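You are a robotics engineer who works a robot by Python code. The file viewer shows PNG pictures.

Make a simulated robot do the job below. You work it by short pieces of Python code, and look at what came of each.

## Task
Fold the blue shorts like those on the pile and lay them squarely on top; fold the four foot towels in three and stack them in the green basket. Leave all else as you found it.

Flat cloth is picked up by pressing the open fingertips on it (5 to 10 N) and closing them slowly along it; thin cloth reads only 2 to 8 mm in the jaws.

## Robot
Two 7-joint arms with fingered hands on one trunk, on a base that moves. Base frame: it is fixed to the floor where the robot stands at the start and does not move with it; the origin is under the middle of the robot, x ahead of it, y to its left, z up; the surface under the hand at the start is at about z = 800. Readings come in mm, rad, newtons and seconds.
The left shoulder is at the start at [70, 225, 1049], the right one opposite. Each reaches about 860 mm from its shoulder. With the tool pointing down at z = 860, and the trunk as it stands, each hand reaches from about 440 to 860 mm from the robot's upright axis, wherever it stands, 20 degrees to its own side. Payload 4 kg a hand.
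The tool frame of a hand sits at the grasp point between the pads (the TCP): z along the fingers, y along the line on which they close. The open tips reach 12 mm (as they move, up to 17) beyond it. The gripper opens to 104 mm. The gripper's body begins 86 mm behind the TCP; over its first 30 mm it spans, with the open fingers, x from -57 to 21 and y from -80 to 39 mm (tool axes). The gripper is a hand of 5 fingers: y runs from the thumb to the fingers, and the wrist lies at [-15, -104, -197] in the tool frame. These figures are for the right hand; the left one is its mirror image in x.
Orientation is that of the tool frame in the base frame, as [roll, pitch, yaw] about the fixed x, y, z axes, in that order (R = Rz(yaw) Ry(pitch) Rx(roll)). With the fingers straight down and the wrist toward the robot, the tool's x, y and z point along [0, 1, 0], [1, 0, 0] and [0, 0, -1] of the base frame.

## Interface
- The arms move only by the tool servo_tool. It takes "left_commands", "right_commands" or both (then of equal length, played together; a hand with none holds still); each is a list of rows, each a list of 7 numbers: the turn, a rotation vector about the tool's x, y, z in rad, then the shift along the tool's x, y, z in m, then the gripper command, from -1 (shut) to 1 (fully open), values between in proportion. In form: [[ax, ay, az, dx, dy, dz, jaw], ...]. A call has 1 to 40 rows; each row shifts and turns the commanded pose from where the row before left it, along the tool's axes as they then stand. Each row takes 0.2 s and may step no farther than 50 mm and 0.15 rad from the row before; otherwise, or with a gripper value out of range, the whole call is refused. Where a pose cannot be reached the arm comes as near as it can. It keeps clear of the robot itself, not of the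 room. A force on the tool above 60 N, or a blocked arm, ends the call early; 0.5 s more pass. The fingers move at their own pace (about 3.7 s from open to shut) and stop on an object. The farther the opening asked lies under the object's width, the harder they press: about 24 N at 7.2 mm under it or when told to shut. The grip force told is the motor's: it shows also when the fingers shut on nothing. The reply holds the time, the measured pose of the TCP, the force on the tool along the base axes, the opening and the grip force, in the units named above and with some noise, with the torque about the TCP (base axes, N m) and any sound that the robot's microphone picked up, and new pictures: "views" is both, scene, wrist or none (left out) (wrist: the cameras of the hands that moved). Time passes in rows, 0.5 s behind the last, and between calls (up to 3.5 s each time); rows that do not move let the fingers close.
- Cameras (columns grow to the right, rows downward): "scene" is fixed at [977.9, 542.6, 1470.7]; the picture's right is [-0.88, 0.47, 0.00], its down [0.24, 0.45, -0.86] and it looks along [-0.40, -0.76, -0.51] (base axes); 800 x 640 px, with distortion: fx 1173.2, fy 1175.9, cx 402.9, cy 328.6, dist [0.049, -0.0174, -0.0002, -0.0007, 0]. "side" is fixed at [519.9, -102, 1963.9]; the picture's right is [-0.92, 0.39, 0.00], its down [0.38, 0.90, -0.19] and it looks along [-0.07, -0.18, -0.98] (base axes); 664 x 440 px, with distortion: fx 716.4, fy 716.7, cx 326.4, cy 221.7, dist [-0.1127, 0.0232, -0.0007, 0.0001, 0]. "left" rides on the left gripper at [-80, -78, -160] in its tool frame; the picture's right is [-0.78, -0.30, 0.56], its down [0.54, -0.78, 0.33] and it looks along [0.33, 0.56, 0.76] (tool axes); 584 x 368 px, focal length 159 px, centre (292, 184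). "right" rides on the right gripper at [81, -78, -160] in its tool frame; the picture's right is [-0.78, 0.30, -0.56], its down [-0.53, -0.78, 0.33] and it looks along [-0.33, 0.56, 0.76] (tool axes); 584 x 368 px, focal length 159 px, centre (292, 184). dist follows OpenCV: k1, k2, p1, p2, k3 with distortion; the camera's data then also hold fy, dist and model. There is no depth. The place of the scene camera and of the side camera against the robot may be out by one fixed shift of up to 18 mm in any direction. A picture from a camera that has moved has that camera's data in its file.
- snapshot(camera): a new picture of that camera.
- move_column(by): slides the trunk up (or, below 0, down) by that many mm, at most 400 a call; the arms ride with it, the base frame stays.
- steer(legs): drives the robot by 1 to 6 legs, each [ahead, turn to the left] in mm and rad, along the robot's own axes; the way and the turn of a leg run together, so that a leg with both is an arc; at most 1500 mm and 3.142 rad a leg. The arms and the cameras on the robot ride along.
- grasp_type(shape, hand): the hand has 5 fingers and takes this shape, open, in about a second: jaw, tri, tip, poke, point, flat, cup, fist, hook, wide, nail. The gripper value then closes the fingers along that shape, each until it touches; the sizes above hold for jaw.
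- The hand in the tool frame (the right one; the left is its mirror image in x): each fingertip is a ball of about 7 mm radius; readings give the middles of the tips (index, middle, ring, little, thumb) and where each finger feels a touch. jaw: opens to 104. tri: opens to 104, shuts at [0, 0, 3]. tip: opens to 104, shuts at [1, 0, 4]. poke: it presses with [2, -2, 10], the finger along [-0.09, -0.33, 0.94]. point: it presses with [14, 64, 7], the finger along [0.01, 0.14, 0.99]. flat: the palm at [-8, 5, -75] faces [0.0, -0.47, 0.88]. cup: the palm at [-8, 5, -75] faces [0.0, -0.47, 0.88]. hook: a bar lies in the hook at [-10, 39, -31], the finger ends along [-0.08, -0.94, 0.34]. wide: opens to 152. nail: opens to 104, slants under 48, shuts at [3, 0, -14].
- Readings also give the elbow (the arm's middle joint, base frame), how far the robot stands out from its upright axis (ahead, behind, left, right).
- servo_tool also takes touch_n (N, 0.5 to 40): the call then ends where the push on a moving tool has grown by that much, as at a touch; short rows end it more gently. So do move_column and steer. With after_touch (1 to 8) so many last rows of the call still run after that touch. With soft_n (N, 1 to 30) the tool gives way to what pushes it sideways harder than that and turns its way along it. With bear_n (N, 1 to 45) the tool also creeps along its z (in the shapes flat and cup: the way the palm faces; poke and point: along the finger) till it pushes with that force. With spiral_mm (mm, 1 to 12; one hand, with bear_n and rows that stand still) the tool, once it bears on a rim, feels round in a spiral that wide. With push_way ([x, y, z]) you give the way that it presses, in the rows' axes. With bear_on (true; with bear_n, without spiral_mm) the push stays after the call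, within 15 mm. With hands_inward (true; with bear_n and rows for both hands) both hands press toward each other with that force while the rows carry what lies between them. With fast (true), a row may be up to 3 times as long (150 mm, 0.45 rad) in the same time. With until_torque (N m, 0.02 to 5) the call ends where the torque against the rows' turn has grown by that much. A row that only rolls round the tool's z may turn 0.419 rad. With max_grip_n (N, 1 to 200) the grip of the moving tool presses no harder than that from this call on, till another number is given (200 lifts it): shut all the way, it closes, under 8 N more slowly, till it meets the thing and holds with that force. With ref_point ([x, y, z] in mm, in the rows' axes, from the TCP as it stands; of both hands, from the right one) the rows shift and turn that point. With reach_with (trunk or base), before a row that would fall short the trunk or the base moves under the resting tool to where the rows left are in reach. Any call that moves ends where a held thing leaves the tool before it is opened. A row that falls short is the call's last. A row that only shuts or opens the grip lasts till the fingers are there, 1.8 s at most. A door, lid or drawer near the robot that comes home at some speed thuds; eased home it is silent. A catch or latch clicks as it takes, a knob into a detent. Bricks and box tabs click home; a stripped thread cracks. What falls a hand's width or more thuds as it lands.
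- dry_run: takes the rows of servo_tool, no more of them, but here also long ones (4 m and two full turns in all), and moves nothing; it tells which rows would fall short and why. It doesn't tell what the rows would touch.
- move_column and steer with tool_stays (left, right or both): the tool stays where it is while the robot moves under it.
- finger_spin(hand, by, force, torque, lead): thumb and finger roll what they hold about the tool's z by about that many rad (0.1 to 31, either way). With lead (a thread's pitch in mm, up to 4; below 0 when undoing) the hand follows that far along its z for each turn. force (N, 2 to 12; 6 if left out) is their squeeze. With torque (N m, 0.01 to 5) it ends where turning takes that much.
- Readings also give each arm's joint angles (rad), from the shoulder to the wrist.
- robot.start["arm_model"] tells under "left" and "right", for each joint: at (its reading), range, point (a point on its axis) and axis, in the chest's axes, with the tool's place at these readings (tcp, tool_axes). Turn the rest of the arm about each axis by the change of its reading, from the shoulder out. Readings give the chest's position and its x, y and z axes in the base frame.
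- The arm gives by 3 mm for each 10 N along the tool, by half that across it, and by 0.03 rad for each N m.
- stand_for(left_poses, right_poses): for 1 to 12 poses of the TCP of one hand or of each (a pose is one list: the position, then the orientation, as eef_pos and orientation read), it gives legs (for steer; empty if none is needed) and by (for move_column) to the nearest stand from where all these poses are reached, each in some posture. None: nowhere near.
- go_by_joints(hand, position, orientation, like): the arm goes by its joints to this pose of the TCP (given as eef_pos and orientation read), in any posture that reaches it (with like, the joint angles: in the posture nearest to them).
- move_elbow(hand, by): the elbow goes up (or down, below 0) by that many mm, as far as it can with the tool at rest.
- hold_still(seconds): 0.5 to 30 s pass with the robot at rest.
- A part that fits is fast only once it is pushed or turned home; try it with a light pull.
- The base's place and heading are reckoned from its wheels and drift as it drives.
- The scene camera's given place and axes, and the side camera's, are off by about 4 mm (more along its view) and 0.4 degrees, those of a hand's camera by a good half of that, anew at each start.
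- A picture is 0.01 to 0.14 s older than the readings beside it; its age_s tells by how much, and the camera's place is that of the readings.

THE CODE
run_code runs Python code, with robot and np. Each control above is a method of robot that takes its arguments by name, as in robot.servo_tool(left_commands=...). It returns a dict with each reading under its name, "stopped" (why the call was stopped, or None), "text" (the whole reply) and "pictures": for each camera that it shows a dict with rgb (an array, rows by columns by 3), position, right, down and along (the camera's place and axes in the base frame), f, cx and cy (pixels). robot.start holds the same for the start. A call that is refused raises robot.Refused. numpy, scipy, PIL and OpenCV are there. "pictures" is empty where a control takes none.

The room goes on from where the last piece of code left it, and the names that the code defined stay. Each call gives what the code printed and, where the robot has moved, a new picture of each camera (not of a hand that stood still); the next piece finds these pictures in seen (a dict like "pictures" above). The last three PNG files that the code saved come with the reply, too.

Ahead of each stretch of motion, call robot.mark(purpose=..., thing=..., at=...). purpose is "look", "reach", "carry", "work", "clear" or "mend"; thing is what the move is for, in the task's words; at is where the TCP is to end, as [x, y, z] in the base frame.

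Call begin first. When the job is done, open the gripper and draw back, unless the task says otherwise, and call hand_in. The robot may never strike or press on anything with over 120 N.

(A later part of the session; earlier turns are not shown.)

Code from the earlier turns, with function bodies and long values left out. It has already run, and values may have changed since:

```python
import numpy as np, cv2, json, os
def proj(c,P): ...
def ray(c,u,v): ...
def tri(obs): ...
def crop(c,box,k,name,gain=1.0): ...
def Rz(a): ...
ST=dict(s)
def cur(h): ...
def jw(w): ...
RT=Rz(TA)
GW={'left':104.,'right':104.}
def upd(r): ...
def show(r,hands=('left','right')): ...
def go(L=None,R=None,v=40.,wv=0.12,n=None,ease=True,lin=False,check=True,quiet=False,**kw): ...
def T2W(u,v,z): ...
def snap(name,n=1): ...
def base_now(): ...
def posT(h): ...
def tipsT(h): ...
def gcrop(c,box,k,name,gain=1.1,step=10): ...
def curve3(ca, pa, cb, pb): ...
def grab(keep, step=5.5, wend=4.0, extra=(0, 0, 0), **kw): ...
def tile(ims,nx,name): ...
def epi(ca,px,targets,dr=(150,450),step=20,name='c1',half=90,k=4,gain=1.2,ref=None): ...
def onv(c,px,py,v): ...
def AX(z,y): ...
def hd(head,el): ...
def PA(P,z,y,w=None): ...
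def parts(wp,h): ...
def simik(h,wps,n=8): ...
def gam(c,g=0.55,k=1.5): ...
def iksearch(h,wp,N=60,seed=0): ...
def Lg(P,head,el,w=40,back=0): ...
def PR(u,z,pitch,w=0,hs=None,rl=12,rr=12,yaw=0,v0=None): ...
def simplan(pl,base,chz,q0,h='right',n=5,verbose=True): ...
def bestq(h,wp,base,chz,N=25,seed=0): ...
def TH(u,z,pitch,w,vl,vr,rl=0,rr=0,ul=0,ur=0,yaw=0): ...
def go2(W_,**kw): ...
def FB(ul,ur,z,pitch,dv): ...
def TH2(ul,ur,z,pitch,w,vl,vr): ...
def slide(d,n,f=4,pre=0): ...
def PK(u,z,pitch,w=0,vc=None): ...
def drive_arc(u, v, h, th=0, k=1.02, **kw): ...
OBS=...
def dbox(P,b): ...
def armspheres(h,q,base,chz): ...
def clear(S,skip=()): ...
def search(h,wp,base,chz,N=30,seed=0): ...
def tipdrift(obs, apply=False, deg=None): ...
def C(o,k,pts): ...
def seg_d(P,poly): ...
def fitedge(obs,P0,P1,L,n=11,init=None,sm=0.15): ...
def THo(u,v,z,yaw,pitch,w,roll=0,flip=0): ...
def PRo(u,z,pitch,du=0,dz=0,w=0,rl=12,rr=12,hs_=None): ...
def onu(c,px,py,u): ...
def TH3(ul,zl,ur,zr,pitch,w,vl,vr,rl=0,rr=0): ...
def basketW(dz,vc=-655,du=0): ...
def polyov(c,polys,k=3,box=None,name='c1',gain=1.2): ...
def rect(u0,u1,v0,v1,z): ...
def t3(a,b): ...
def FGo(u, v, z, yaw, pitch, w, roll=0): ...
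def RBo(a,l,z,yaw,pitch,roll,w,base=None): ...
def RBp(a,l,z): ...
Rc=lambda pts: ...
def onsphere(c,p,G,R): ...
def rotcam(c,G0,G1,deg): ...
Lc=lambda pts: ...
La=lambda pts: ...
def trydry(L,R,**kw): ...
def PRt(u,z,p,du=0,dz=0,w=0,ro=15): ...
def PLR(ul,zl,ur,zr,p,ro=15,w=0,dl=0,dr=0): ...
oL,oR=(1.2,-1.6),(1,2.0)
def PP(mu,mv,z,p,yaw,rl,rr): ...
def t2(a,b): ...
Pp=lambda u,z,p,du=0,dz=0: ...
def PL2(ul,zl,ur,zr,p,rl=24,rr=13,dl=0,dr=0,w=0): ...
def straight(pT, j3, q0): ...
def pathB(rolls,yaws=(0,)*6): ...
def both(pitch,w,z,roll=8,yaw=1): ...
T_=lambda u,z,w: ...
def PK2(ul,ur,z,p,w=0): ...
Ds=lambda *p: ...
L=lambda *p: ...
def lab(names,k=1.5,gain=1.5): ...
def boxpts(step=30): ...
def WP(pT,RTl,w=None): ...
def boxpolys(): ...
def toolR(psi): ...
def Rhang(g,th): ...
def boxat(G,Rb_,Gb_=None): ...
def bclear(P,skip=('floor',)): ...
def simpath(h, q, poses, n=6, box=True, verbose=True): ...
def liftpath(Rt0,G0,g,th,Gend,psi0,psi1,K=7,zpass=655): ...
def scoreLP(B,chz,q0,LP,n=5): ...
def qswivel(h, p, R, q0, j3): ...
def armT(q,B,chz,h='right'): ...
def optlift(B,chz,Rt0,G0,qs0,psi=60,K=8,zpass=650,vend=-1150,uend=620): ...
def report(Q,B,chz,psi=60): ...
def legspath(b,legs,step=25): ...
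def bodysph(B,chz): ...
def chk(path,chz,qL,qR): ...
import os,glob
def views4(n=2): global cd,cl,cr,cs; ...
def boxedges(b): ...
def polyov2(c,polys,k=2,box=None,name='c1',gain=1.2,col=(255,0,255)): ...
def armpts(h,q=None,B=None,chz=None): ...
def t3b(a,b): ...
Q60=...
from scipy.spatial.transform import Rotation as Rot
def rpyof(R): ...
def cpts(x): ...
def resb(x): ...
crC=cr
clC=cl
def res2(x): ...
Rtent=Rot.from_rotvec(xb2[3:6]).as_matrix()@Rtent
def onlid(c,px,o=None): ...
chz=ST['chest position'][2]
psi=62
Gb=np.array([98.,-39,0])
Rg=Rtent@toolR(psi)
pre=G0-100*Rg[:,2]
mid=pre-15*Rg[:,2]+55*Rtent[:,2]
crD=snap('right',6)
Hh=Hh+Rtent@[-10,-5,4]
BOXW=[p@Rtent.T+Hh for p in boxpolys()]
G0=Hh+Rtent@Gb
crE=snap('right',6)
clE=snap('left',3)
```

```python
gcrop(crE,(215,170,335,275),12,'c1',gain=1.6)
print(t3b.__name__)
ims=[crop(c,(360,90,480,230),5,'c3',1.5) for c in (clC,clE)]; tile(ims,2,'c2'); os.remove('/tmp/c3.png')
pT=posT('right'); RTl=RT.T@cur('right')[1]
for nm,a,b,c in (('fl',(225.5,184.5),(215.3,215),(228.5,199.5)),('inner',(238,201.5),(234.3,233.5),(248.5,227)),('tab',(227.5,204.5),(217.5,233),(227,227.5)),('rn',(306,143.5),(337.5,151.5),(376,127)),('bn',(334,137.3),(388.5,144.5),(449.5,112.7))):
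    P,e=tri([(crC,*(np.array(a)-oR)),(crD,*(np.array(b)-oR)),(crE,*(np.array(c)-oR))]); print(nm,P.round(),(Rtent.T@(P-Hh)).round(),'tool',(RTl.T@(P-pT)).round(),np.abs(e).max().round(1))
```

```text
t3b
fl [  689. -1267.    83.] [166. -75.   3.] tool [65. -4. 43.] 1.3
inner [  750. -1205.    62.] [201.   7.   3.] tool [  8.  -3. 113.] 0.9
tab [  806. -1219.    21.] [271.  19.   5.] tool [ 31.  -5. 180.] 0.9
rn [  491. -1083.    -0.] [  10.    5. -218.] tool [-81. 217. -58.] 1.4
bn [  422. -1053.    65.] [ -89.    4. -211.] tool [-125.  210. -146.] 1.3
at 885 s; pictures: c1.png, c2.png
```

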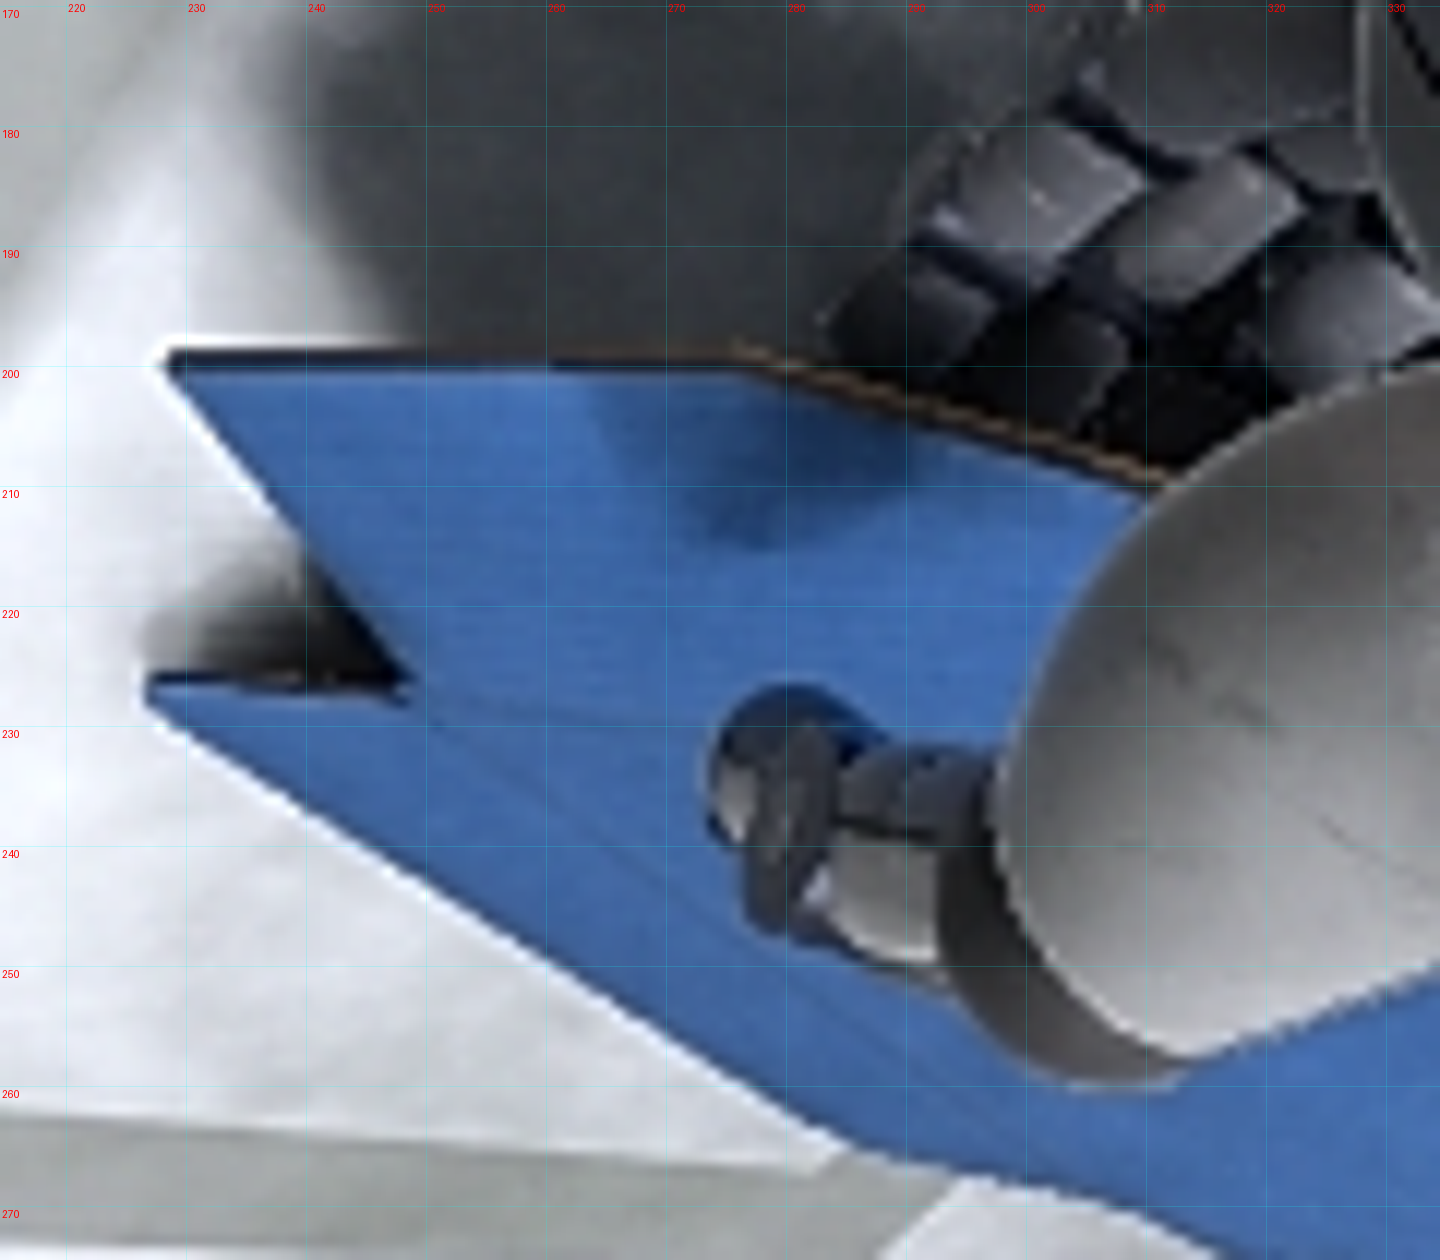

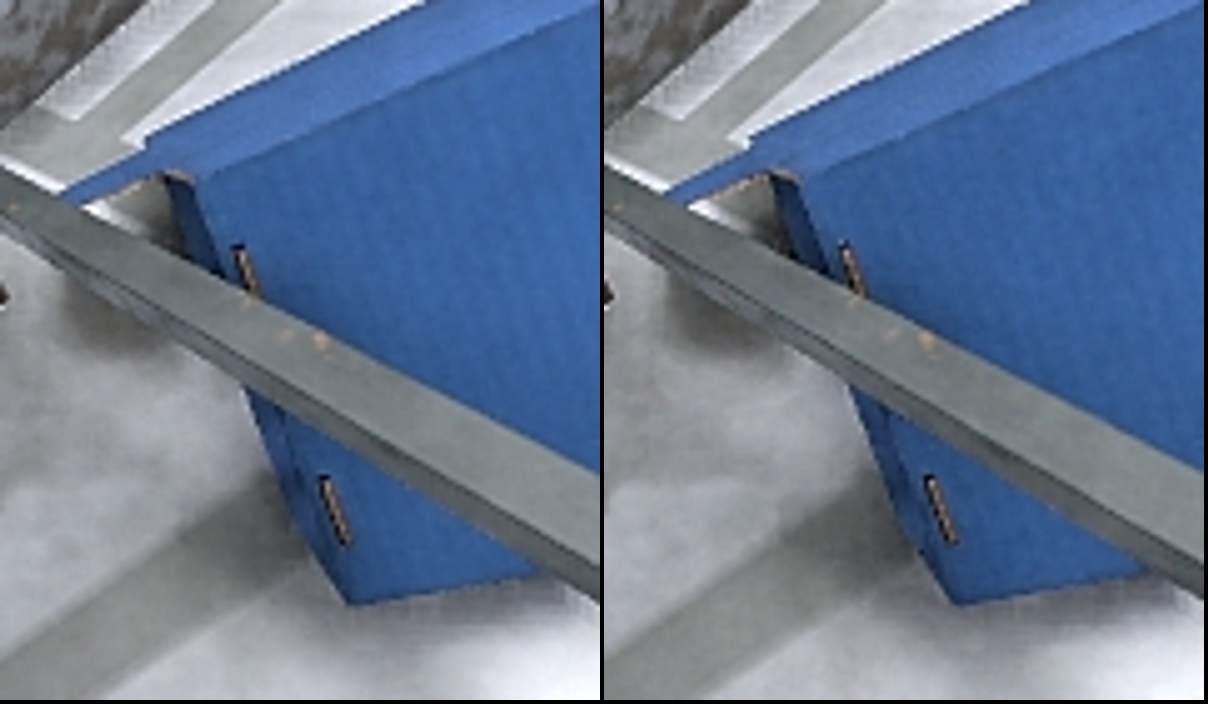

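```python
r=upd(robot.servo_tool(right_commands=[[0,0,0,0,-0.001,0,jw(22)],[0,0,0,0,-0.001,0,jw(12)],[0,0,0,0,0,0,-1],[0,0,0,0,0,0,-1],[0,0,0,0,0,0,-1]],max_grip_n=14)); GW['right']=0.
show(r,('right',)); print(ST['right_fingertips'])
crF=snap('right',4); polyov2(crF,BOXW,3,name='c1',gain=1.5)
```

```text
t=888.2 stopped=None
 right: T[654.4, -1210.4, 122.2] F=[-0.9, -0.5, -1.3] w=2.0 g=14.0 elbowT=[247.0, -1176.0, 368.0]
  left_mean force: [-2.94, 0.86, 0.7]
  right_mean force: [-1.12, -0.48, -1.45]
  right_touch: [[4.9, 3.5, 3.1], [-10.2, 1.3, 4.7], [-26.6, 1.7, 0.2], [-42.0, 1.5, -12.0], [0.0, 0.0, 2.0]]
  right joints allow a turn about the tool's z of: [1.047, -1.396]
[[5.0, 7.8, 3.0], [-10.3, 7.4, 3.9], [-26.3, 7.1, 0.2], [-42.8, 5.8, -12.0], [0.3, -5.9, 2.4]]
at 888 s; pictures: scene, right, side, c1.png
```

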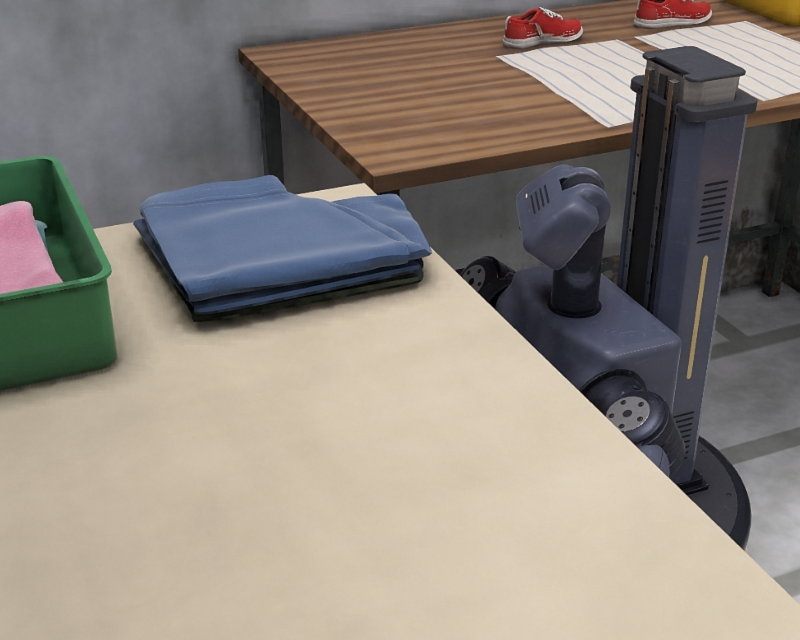

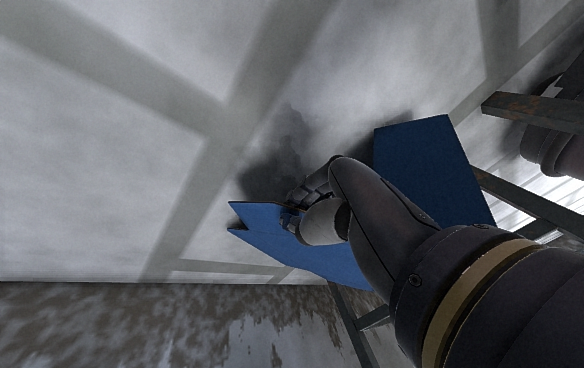

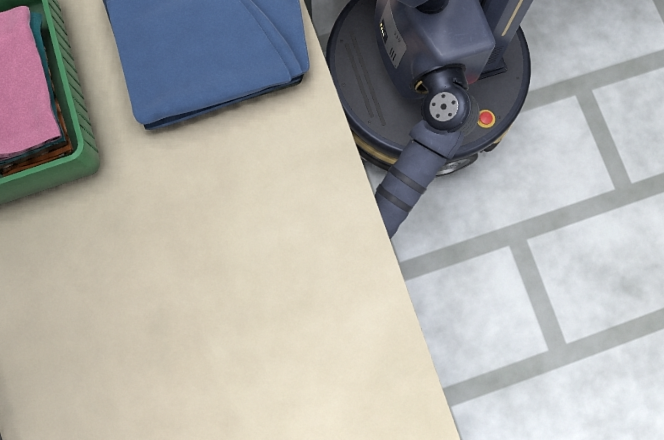

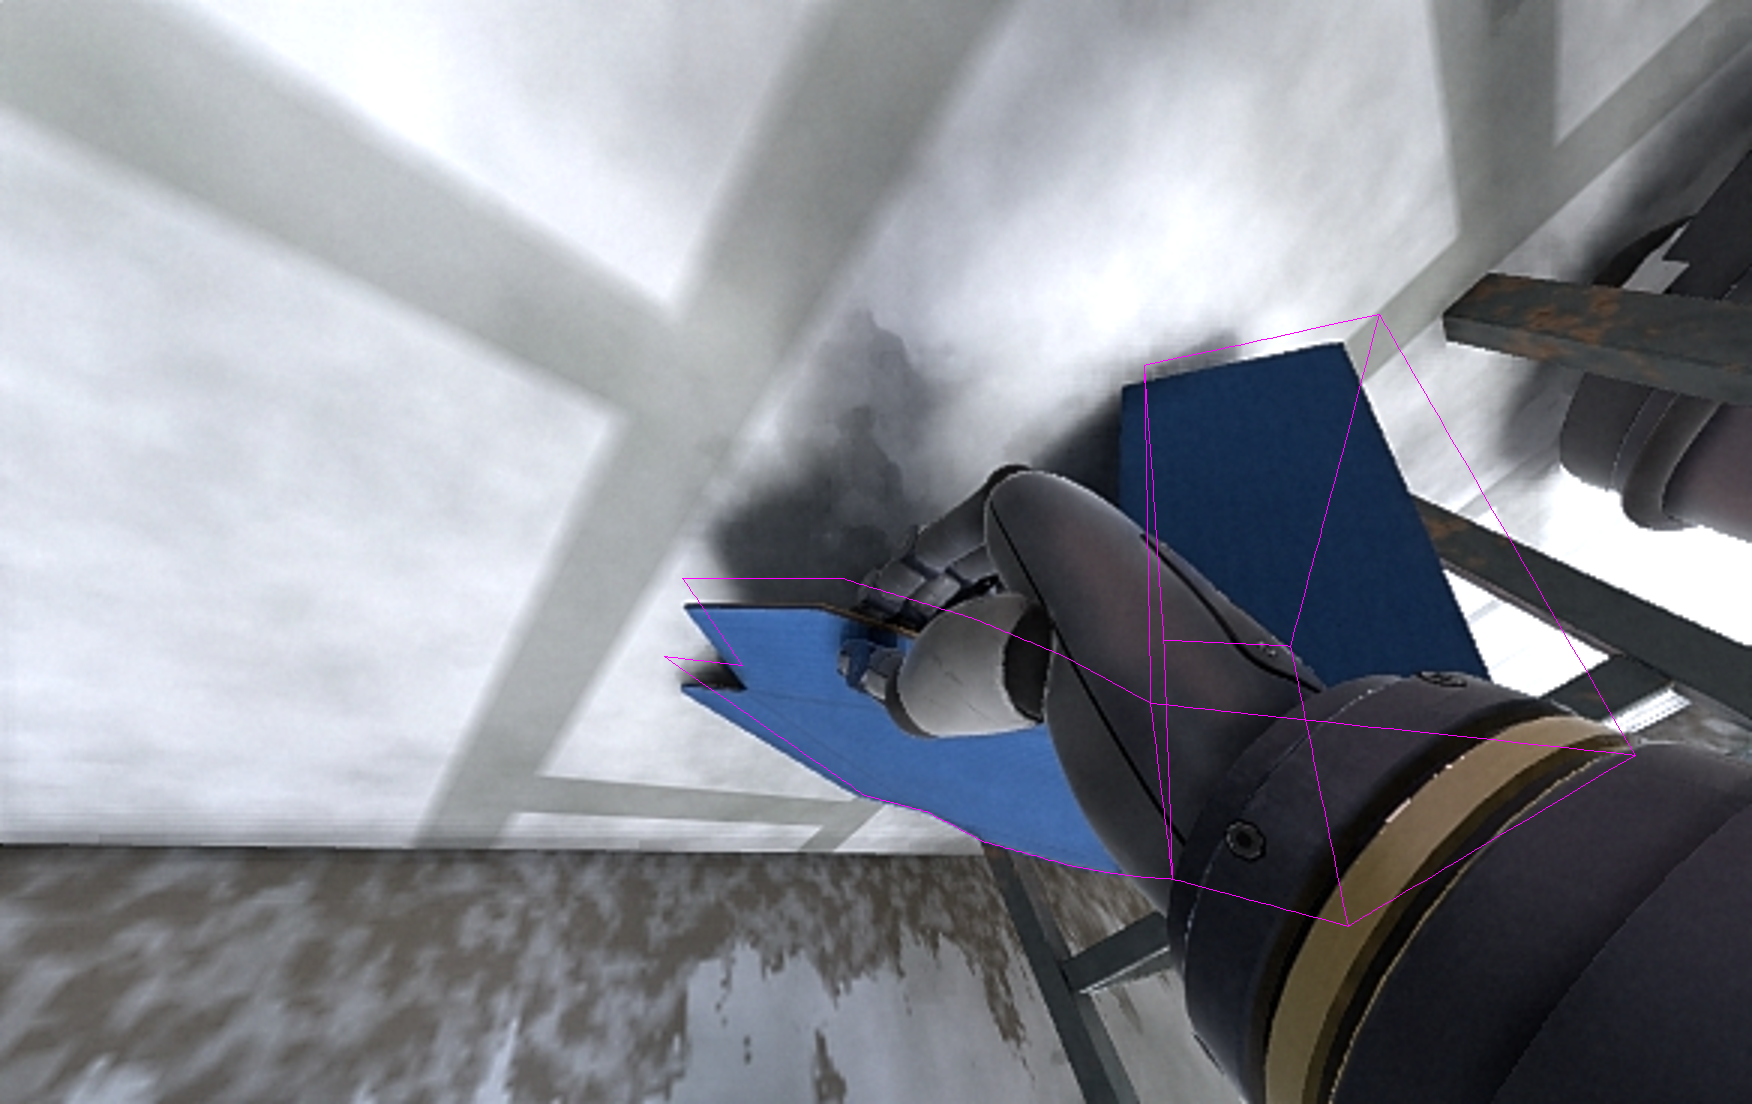

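```python
gcrop(crF,(215,170,335,275),12,'c1',gain=1.6)
pT=posT('right'); RTl=RT.T@cur('right')[1]
def ontool(c,px,y=-1.):
    d=ray(c,*(np.array(px)-oR)); p=np.array(c['position']); pT=posT('right'); RTl=RT.T@cur('right')[1]
    t=(y-(p-pT)@RTl[:,1])/(d@RTl[:,1]); return RTl.T@(p+t*d-pT)
for px in ((228,202),(274,203),(305,211.5),(247.5,229.5),(227,229.5)): print(px,ontool(crF,px).round(),[ontool(crF,px,y).round()[[0,2]].tolist() for y in (-4,2)])
```

```text
(228, 202) [62. -1. 64.] [[62.0, 56.0], [61.0, 73.0]]
(274, 203) [24. -1. -5.] [[26.0, -11.0], [22.0, 1.0]]
(305, 211.5) [ -5.  -1. -26.] [[-2.0, -31.0], [-8.0, -21.0]]
(247.5, 229.5) [ -1.  -1. 146.] [[2.0, 134.0], [-4.0, 158.0]]
(227, 229.5) [ 21.  -1. 224.] [[23.0, 209.0], [19.0, 239.0]]
at 888 s; pictures: c1.png
```

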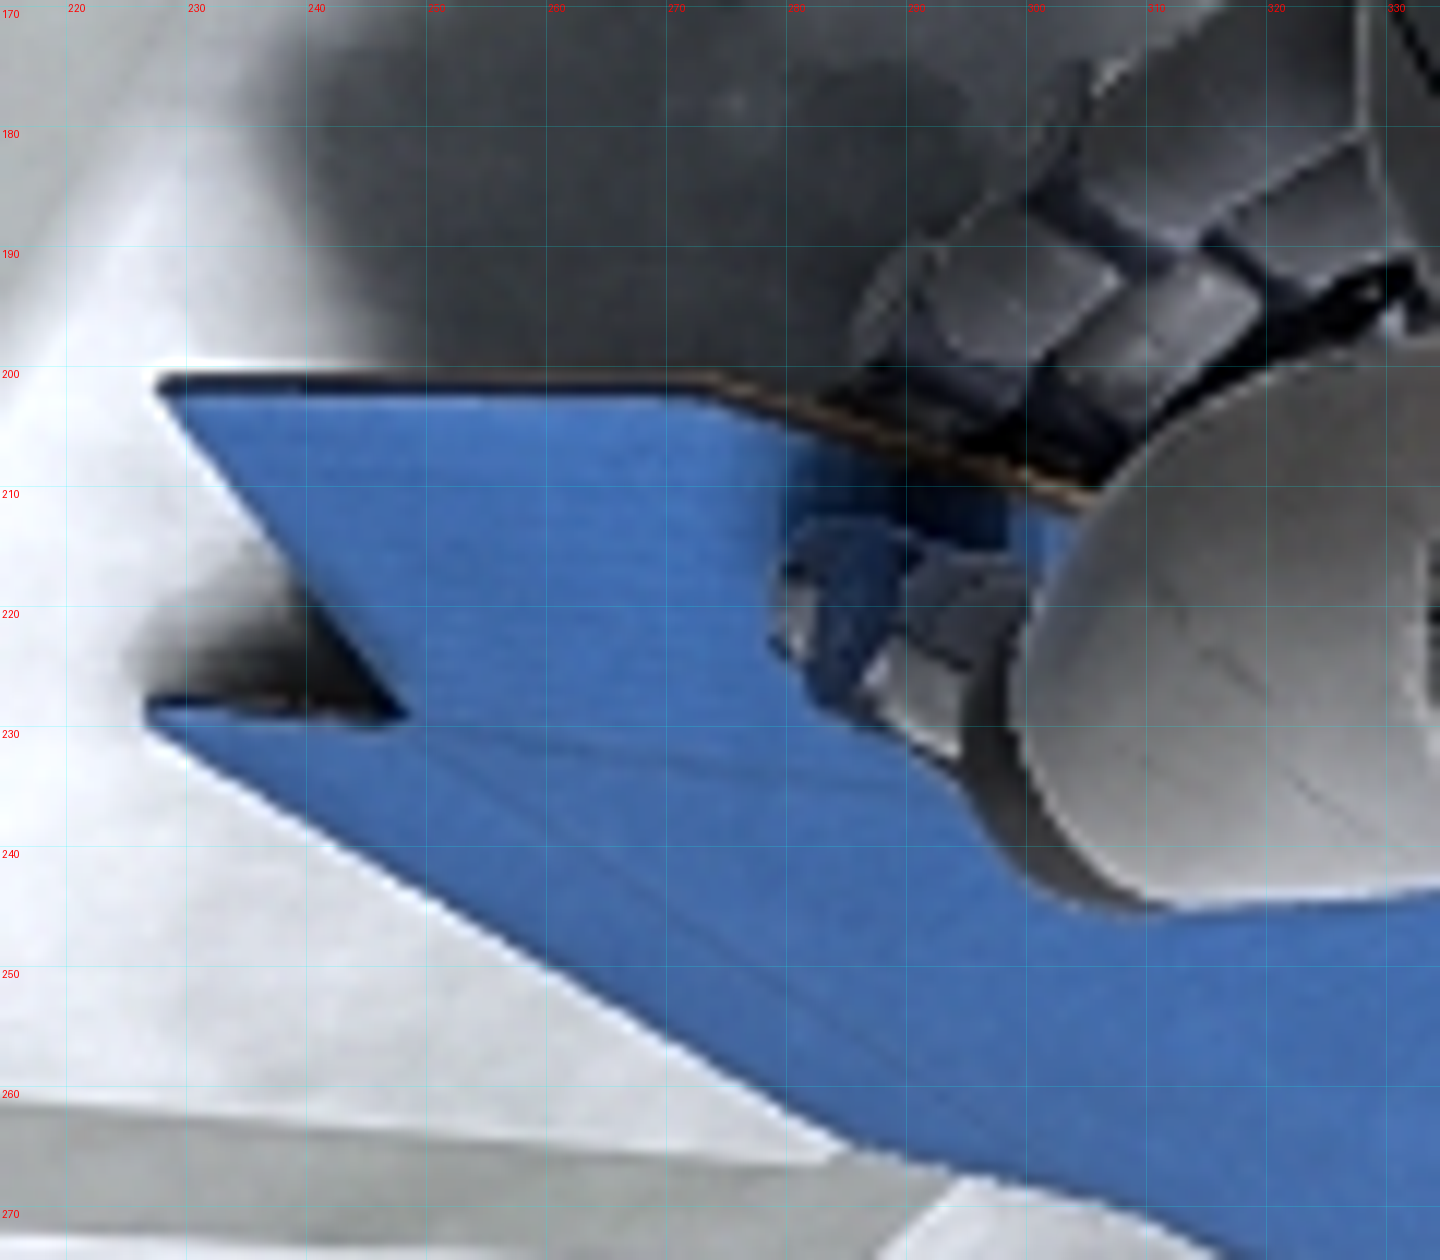

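```python
psi=61; Gb=np.array([84.,-48,0]); G0=posT('right'); Rt0=RT.T@cur('right')[1]@toolR(psi).T
print(Rt0.round(2),(G0-Rt0@Gb).round()); B1=tuple(float(x) for x in base_now()); q=np.array(ST['right_joint angles'])
OBS['mainRail']=((400,930),(-803,-772),(165,203))
Qn,c=optlift(B1,chz,Rt0,G0,Q60,psi=psi,K=8,zpass=640); print(c); LPn=report(Qn,B1,chz,psi)
qs=simpath('right',q,[(B1,chz,p,R,Rx_) for p,R,Rx_ in LPn[1:]],n=3)
S=armspheres('right',qs[-1],B1,chz); print('top',(S[:,2]+S[:,3]).round())
```

```text
[[ 0.72  0.44  0.54]
 [-0.36  0.9  -0.25]
 [-0.6  -0.01  0.8 ]] [  615. -1137.   172.]
2.0578283864136733
[  654. -1210.   122.] [ 0.56  0.73 -0.11  0.97 -2.11  1.34 -0.27] low -4 al 86 n [ 0.54 -0.25  0.8 ] a [ 0.44  0.9  -0.01] (0, 'mainRail') (55, 'sideRail')
[  679. -1234.   195.] [ 0.58  0.8  -0.1   1.09 -2.15  1.3  -0.35] low 0 al 76 n [ 0.42 -0.07  0.91] a [ 0.37  0.92 -0.1 ] (18, 'mainRail') (73, 'sideRail')
[  693. -1247.   265.] [ 0.59  0.86 -0.09  1.22 -2.19  1.26 -0.43] low 0 al 65 n [0.29 0.14 0.95] a [ 0.3   0.93 -0.23] (38, 'mainRail') (88, 'sideRail')
[  699. -1251.   329.] [ 0.6   0.92 -0.09  1.33 -2.24  1.22 -0.52] low 0 al 53 n [0.16 0.34 0.93] a [ 0.25  0.89 -0.37] (56, 'mainRail') (93, 'sideFL')
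[  699. -1247.   390.] [ 0.61  0.98 -0.09  1.45 -2.29  1.18 -0.6 ] low 0 al 40 n [0.03 0.54 0.84] a [ 0.21  0.82 -0.53] (85, 'mainRail') (95, 'sideFL')
[  693. -1234.   450.] [ 0.61  1.04 -0.09  1.57 -2.35  1.14 -0.69] low 12 al 26 n [-0.09  0.71  0.7 ] a [ 0.2   0.7  -0.68] (104, 'wallF') (97, 'sideFL')
[  681. -1215.   515.] [ 0.63  1.11 -0.09  1.7  -2.4   1.1  -0.78] low 56 al 12 n [-0.22  0.83  0.51] a [ 0.23  0.55 -0.8 ] (111, 'wallF') (99, 'sideFL')
[  662. -1188.   581.] [ 0.65  1.17 -0.08  1.82 -2.46  1.05 -0.87] low 130 al 4 n [-0.32  0.91  0.27] a [ 0.29  0.36 -0.88] (117, 'wallF') (101, 'sideFL')
[  635. -1152.   640.] [ 0.67  1.24 -0.06  1.95 -2.51  1.01 -0.95] low 230 al 19 n [-0.39  0.92  0.  ] a [ 0.38  0.16 -0.91] (114, 'wallR') (95, 'sideTop')
0 [679, -1234, 195] [0.71, 1.02, -0.61, 1.09, -1.79, 1.07, -0.24] e0/0.00 dq0.05 elb [238, -1192, 391] (92, 'sideFL') box (18, 'mainRail') low -0
1 [693, -1247, 265] [0.75, 1.1, -0.61, 1.21, -1.87, 1.02, -0.3] e0/0.00 dq0.05 elb [227, -1206, 412] (94, 'sideFL') box (38, 'mainRail') low -0
2 [699, -1251, 329] [0.78, 1.17, -0.6, 1.33, -1.97, 0.98, -0.36] e0/0.00 dq0.05 elb [216, -1217, 431] (96, 'sideFL') box (56, 'mainRail') low 0
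3 [699, -1247, 390] [0.81, 1.24, -0.6, 1.45, -2.08, 0.95, -0.42] e0/0.00 dq0.05 elb [204, -1225, 449] (99, 'sideFL') box (85, 'mainRail') low -0
4 [693, -1234, 450] [0.85, 1.3, -0.6, 1.57, -2.19, 0.92, -0.48] e0/0.00 dq0.05 elb [192, -1232, 465] (101, 'sideFL') box (104, 'wallF') low 12
5 [681, -1215, 515] [0.89, 1.36, -0.58, 1.7, -2.3, 0.9, -0.55] e0/0.00 dq0.05 elb [179, -1237, 480] (103, 'sideFL') box (111, 'wallF') low 56
6 [662, -1188, 581] [0.93, 1.41, -0.56, 1.82, -2.41, 0.88, -0.62] e0/0.00 dq0.05 elb [166, -1241, 495] (105, 'sideFL') box (117, 'wallF') low 130
7 [635, -1152, 640] [0.98, 1.46, -0.53, 1.95, -2.51, 0.86, -0.71] e0/0.00 dq0.05 elb [154, -1244, 507] (95, 'sideTop') box (114, 'wallR') low 230
top [597. 569. 592. 589. 588. 608. 584. 628. 579. 648. 575. 667. 571. 687.
 677. 670. 635. 676. 626. 667. 622. 654. 652. 668. 758. 708.]
at 888 s; pictures: none, as the robot has not moved
```

```python
robot.mark(purpose='mend',thing='shoe box',at=[float(x) for x in T2W(*LPn[-1][0])])
r=go(R=[WP(p,R,0) for p,R,_ in LPn[1:4]],v=20,wv=0.07)
print(ST['right_joint angles'],ST['right_fingertips'],ST['right_ft_torque'])
def boxnow(Gb_=None,psi_=None):
    R=RT.T@cur('right')[1]@toolR(psi if psi_ is None else psi_).T; return [(p-(Gb if Gb_ is None else Gb_))@R.T+posT('right') for p in boxpolys()]
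cr=snap('right',4); cl=snap('left',4); polyov2(cr,boxnow(),2,name='c1',gain=1.5); polyov2(cl,boxnow(),2,name='c2',gain=1.5)
```

```text
rows 14, wall 5s; err {'right': [93.7, 27.3, 0.6]}
t=891.5 stopped=None
 right: T[699.3, -1253.0, 329.9] F=[-1.9, 0.3, -3.2] w=2.0 g=14.0 elbowT=[216.0, -1217.0, 432.0]
  right_touch: [[5.5, 3.6, 3.0], [-11.5, 2.1, 4.2], [-27.4, 2.2, -0.1], [-42.2, 1.0, -12.6], [0.6, -0.6, 2.7]]
  right joints allow a turn about the tool's z of: [1.571, -0.873]
[0.791, 1.169, -0.611, 1.325, -1.957, 0.981, -0.367] [[5.0, 7.8, 3.0], [-10.9, 6.9, 4.0], [-26.3, 7.1, 0.2], [-42.8, 5.8, -12.0], [0.3, -5.9, 2.4]] [-0.09, -0.52, 0.21]
at 891 s; pictures: scene, right, side, c1.png, c2.png
```

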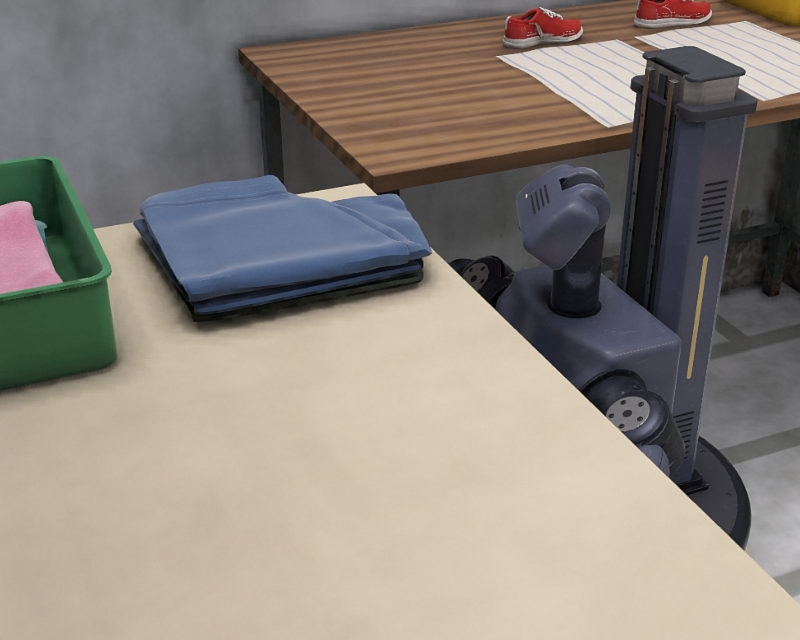

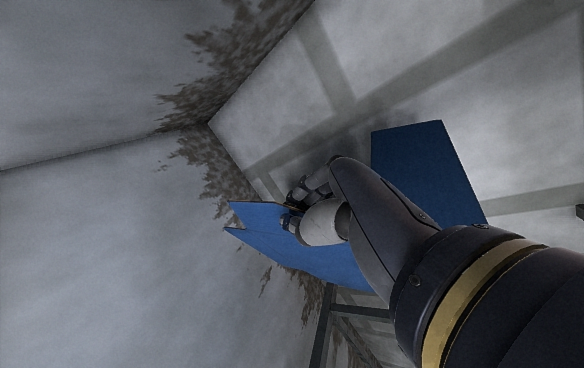

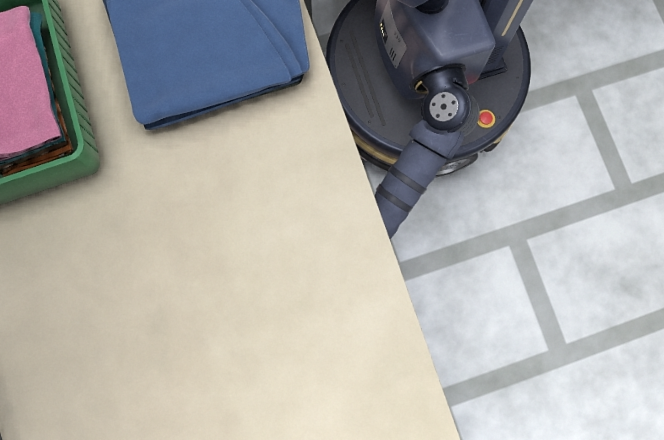

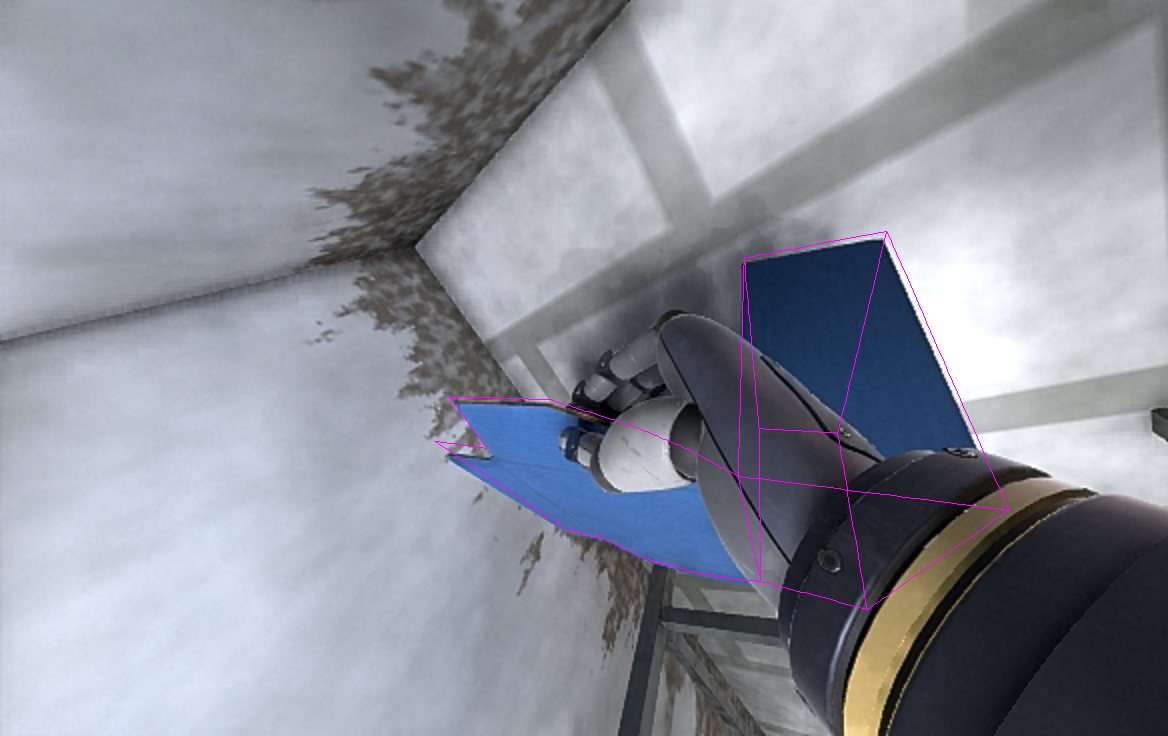

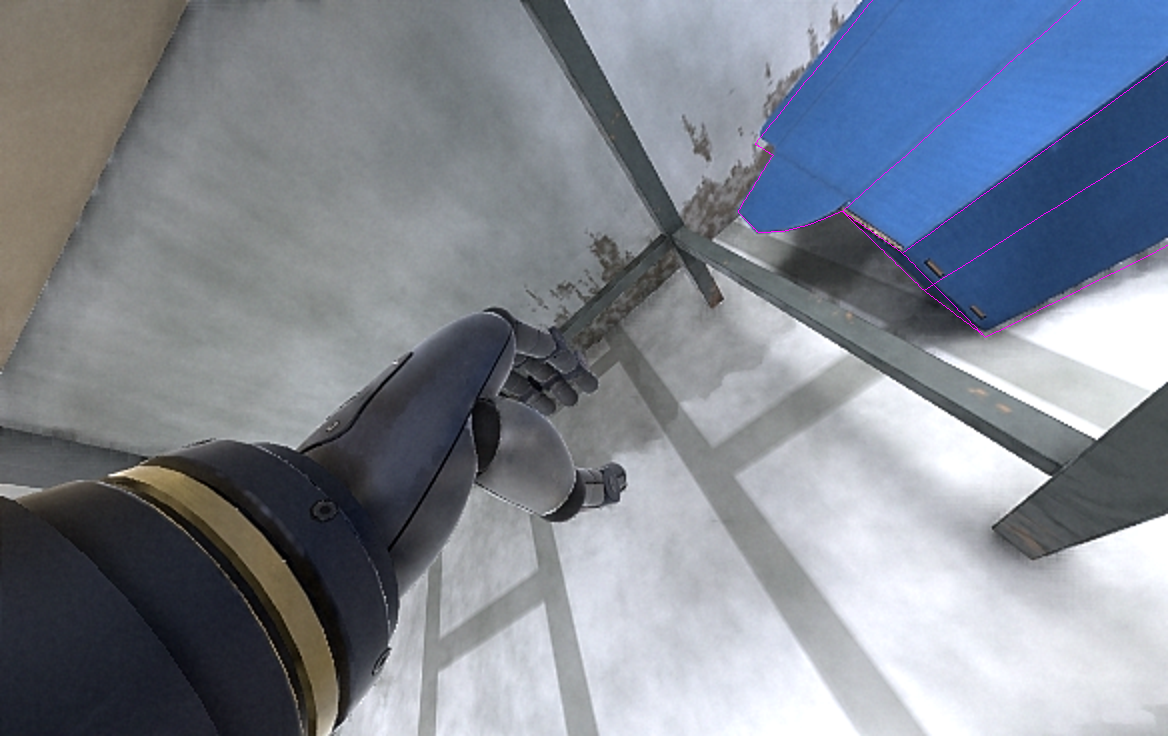

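```python
q=np.array(ST['right_joint angles'])
def pitchup(R,deg):
    ax=np.cross(R[:,2],[0,0,1.]); ax/=np.linalg.norm(ax); return Rot.from_rotvec(ax*np.radians(deg)).as_matrix()@R
W=[]
for i,(dp,dz) in zip(range(4,9),((0,0),(2,0),(4,3),(7,8),(10,15))):
    p,R,_=LPn[i]; R=pitchup(R,dp); W.append((p+[0,0,dz],R,R@toolR(psi).T))
qs=simpath('right',q,[(B1,chz,*w) for w in W],n=3)
S=armspheres('right',qs[-1],B1,chz); print('top',(S[:,2]+S[:,3]).round()); P=boxat(W[-1][0],W[-1][2]); print(P.min(0).round(),P.max(0).round(),W[-1][1].round(2))
qL=np.array(ST['left_joint angles'])
p=legspath(B1,[(-640,0)]); print(chk(p,chz,qL,qs[-1])); print([bclear(P+[b[0]-B1[0],b[1]-B1[1],0]) for b in p[::2]])
```

```text
0 [699, -1247, 390] [0.82, 1.24, -0.61, 1.45, -2.07, 0.94, -0.41] e0/0.00 dq0.05 elb [204, -1225, 450] (99, 'sideFL') box (85, 'mainRail') low -0
1 [693, -1234, 450] [0.82, 1.31, -0.6, 1.58, -2.2, 0.87, -0.44] e0/0.00 dq0.05 elb [187, -1233, 466] (101, 'sideFL') box (97, 'wallF') low 11
2 [681, -1215, 518] [0.84, 1.38, -0.58, 1.71, -2.34, 0.81, -0.46] e0/0.00 dq0.05 elb [172, -1239, 482] (104, 'sideFL') box (96, 'wallF') low 57
3 [662, -1188, 589] [0.85, 1.44, -0.54, 1.84, -2.53, 0.76, -0.43] e0/0.00 dq0.07 elb [157, -1243, 496] (105, 'sideFL') box (92, 'wallF') low 138
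4 [635, -1152, 655] [0.88, 1.47, -0.5, 1.97, -2.74, 0.76, -0.42] e0/0.00 dq0.08 elb [149, -1245, 506] (88, 'sideTop') box (91, 'wallF') low 249
top [597. 568. 592. 585. 588. 601. 583. 618. 579. 634. 574. 651. 570. 668.
 667. 665. 635. 676. 632. 673. 635. 668. 667. 671. 745. 693.]
[  520. -1397.   249.] [  971. -1009.   728.] [[-0.09  0.39  0.92]
 [-0.04 -0.92  0.39]
 [ 1.   -0.    0.09]]
[(25, ('R', 'sideTop'), (-59, -691, 0)), (45, ('B', 'sideFL'), (39, -692, 0)), (47, ('B', 'sideRail'), (39, -692, 0)), (72, ('B', 'sideTop'), (39, -692, 0)), (100, ('B', 'mainFR'), (39, -692, 0)), (100, ('B', 'mainRail'), (39, -692, 0)), (100, ('L', 'mainFR'), (39, -692, 0)), (105, ('R', 'sideFL'), (39, -692, 0))]
[(91, 'wallF'), (123, 'wallR'), (124, 'wallR'), (124, 'wallR'), (112, 'sideRL'), (79, 'sideRL'), (59, 'sideTop'), (42, 'sideTop'), (42, 'sideTop'), (42, 'sideTop'), (42, 'sideTop'), (42, 'sideTop'), (42, 'sideTop'), (42, 'sideTop')]
at 891 s; pictures: none, as the robot has not moved
```

```python
for yw,pt,zz,dv in ((-12,10,15,0),(0,10,15,30),(10,10,15,0),(-12,6,8,0),(0,6,8,0),(0,7,10,25)):
    W=[]
    for i,k in zip(range(4,9),(0,.2,.4,.7,1)):
        p,R,_=LPn[i]; R=Rz(np.radians(yw*k))@pitchup(R,pt*k); W.append((p+[0,dv*k,zz*k],R,R@toolR(psi).T))
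    qs=simpath('right',q,[(B1,chz,*w) for w in W],n=3,verbose=False)
    S=armspheres('right',qs[-1],B1,chz); P=boxat(W[-1][0],W[-1][2]); print((yw,pt,zz,dv),qs[-1].round(2),'top',(S[:,2]+S[:,3]).max().round(),P.min(0).round(),P.max(0).round())
```

```text
(-12, 10, 15, 0) [ 2.62  1.38 -2.35  2.02 -2.82  1.03 -0.12] top 756.0 [  512. -1385.   249.] [  993. -1083.   728.]
(0, 10, 15, 30) [ 0.92  1.41 -0.51  2.03 -2.77  0.87 -0.43] top 745.0 [  520. -1367.   249.] [ 971. -979.  728.]
(10, 10, 15, 0) [ 0.83  1.55 -0.49  1.87 -2.53  0.47 -0.55] top 745.0 [  530. -1399.   249.] [ 941. -953.  728.]
(-12, 6, 8, 0) [ 1.42  1.42 -1.04  2.02 -2.82  1.1  -0.37] top 750.0 [  502. -1387.   239.] [  980. -1085.   717.]
(0, 6, 8, 0) [ 0.92  1.48 -0.52  1.96 -2.64  0.79 -0.53] top 749.0 [  511. -1401.   239.] [  958. -1015.   717.]
(0, 7, 10, 25) [ 0.94  1.42 -0.52  2.01 -2.7   0.87 -0.51] top 748.0 [  513. -1375.   241.] [ 962. -988.  720.]
at 891 s; pictures: none, as the robot has not moved
```

```python
W=[]
for i,k in zip(range(4,9),(0,.2,.4,.7,1)):
    p,R,_=LPn[i]; R=Rz(np.radians(6*k))@pitchup(R,10*k); W.append((p+[0,-8*k,11*k],R,R@toolR(psi).T))
qs=simpath('right',q,[(B1,chz,*w) for w in W],n=3)
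r=go(R=[WP(p,R,0) for p,R,_ in W],v=22,wv=0.08)
print(ST['right_joint angles'],ST['right_fingertips'],ST['right_ft_torque'],ST['chest position'])
ROOM=sum([boxedges(OBS[k]) for k in ('mainTop','mainFR','mainRR','mainRail','sideFL','sideRL','sideRail')],[])+boxedges(((-1060,350),(-1515,-848),(772,800)))
cr=snap('right',4); cl=snap('left',4); polyov2(cr,boxnow()+ROOM,3,name='c1',gain=1.3); polyov2(cl,boxnow(),2,name='c2',gain=1.5)
```

```text
0 [699, -1247, 390] [0.82, 1.24, -0.61, 1.45, -2.07, 0.94, -0.41] e0/0.00 dq0.05 elb [204, -1225, 450] (99, 'sideFL') box (85, 'mainRail') low -0
1 [693, -1236, 452] [0.82, 1.32, -0.6, 1.57, -2.16, 0.85, -0.49] e0/0.00 dq0.04 elb [186, -1234, 467] (102, 'sideFL') box (102, 'wallF') low 13
2 [681, -1218, 520] [0.83, 1.39, -0.57, 1.68, -2.26, 0.76, -0.54] e0/0.00 dq0.05 elb [168, -1240, 485] (105, 'sideFL') box (106, 'wallF') low 59
3 [662, -1193, 588] [0.83, 1.47, -0.54, 1.79, -2.41, 0.64, -0.54] e0/0.00 dq0.05 elb [149, -1244, 503] (105, 'sideFL') box (106, 'wallF') low 138
4 [635, -1160, 651] [0.82, 1.55, -0.5, 1.9, -2.65, 0.54, -0.44] e0/0.00 dq0.08 elb [130, -1247, 520] (90, 'sideTop') box (108, 'wallF') low 245
rows 20, wall 8s; err {'right': [92.5, 30.2, -0.4]}
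t=896.0 stopped=None
 right: T[633.8, -1159.1, 650.6] F=[-0.7, -0.2, -3.8] w=1.2 g=13.9 elbowT=[129.0, -1247.0, 520.0]
  right_touch: [[7.5, 4.6, 4.3], [-8.1, -0.4, 2.3], None, None, [0.6, -0.4, 2.4]]
  right joints allow a turn about the tool's z of: [6.283, 0.0]
[0.798, 1.55, -0.469, 1.904, -2.649, 0.541, -0.44] [[6.4, 8.5, 4.6], [-10.0, 5.0, 3.1], [-26.6, 4.7, -0.4], [-42.4, 4.6, -12.9], [0.9, -5.8, 2.9]] [0.27, -0.57, 0.2] [-57.2, -720.2, 518.5]
at 896 s; pictures: scene, right, side, c1.png, c2.png
```

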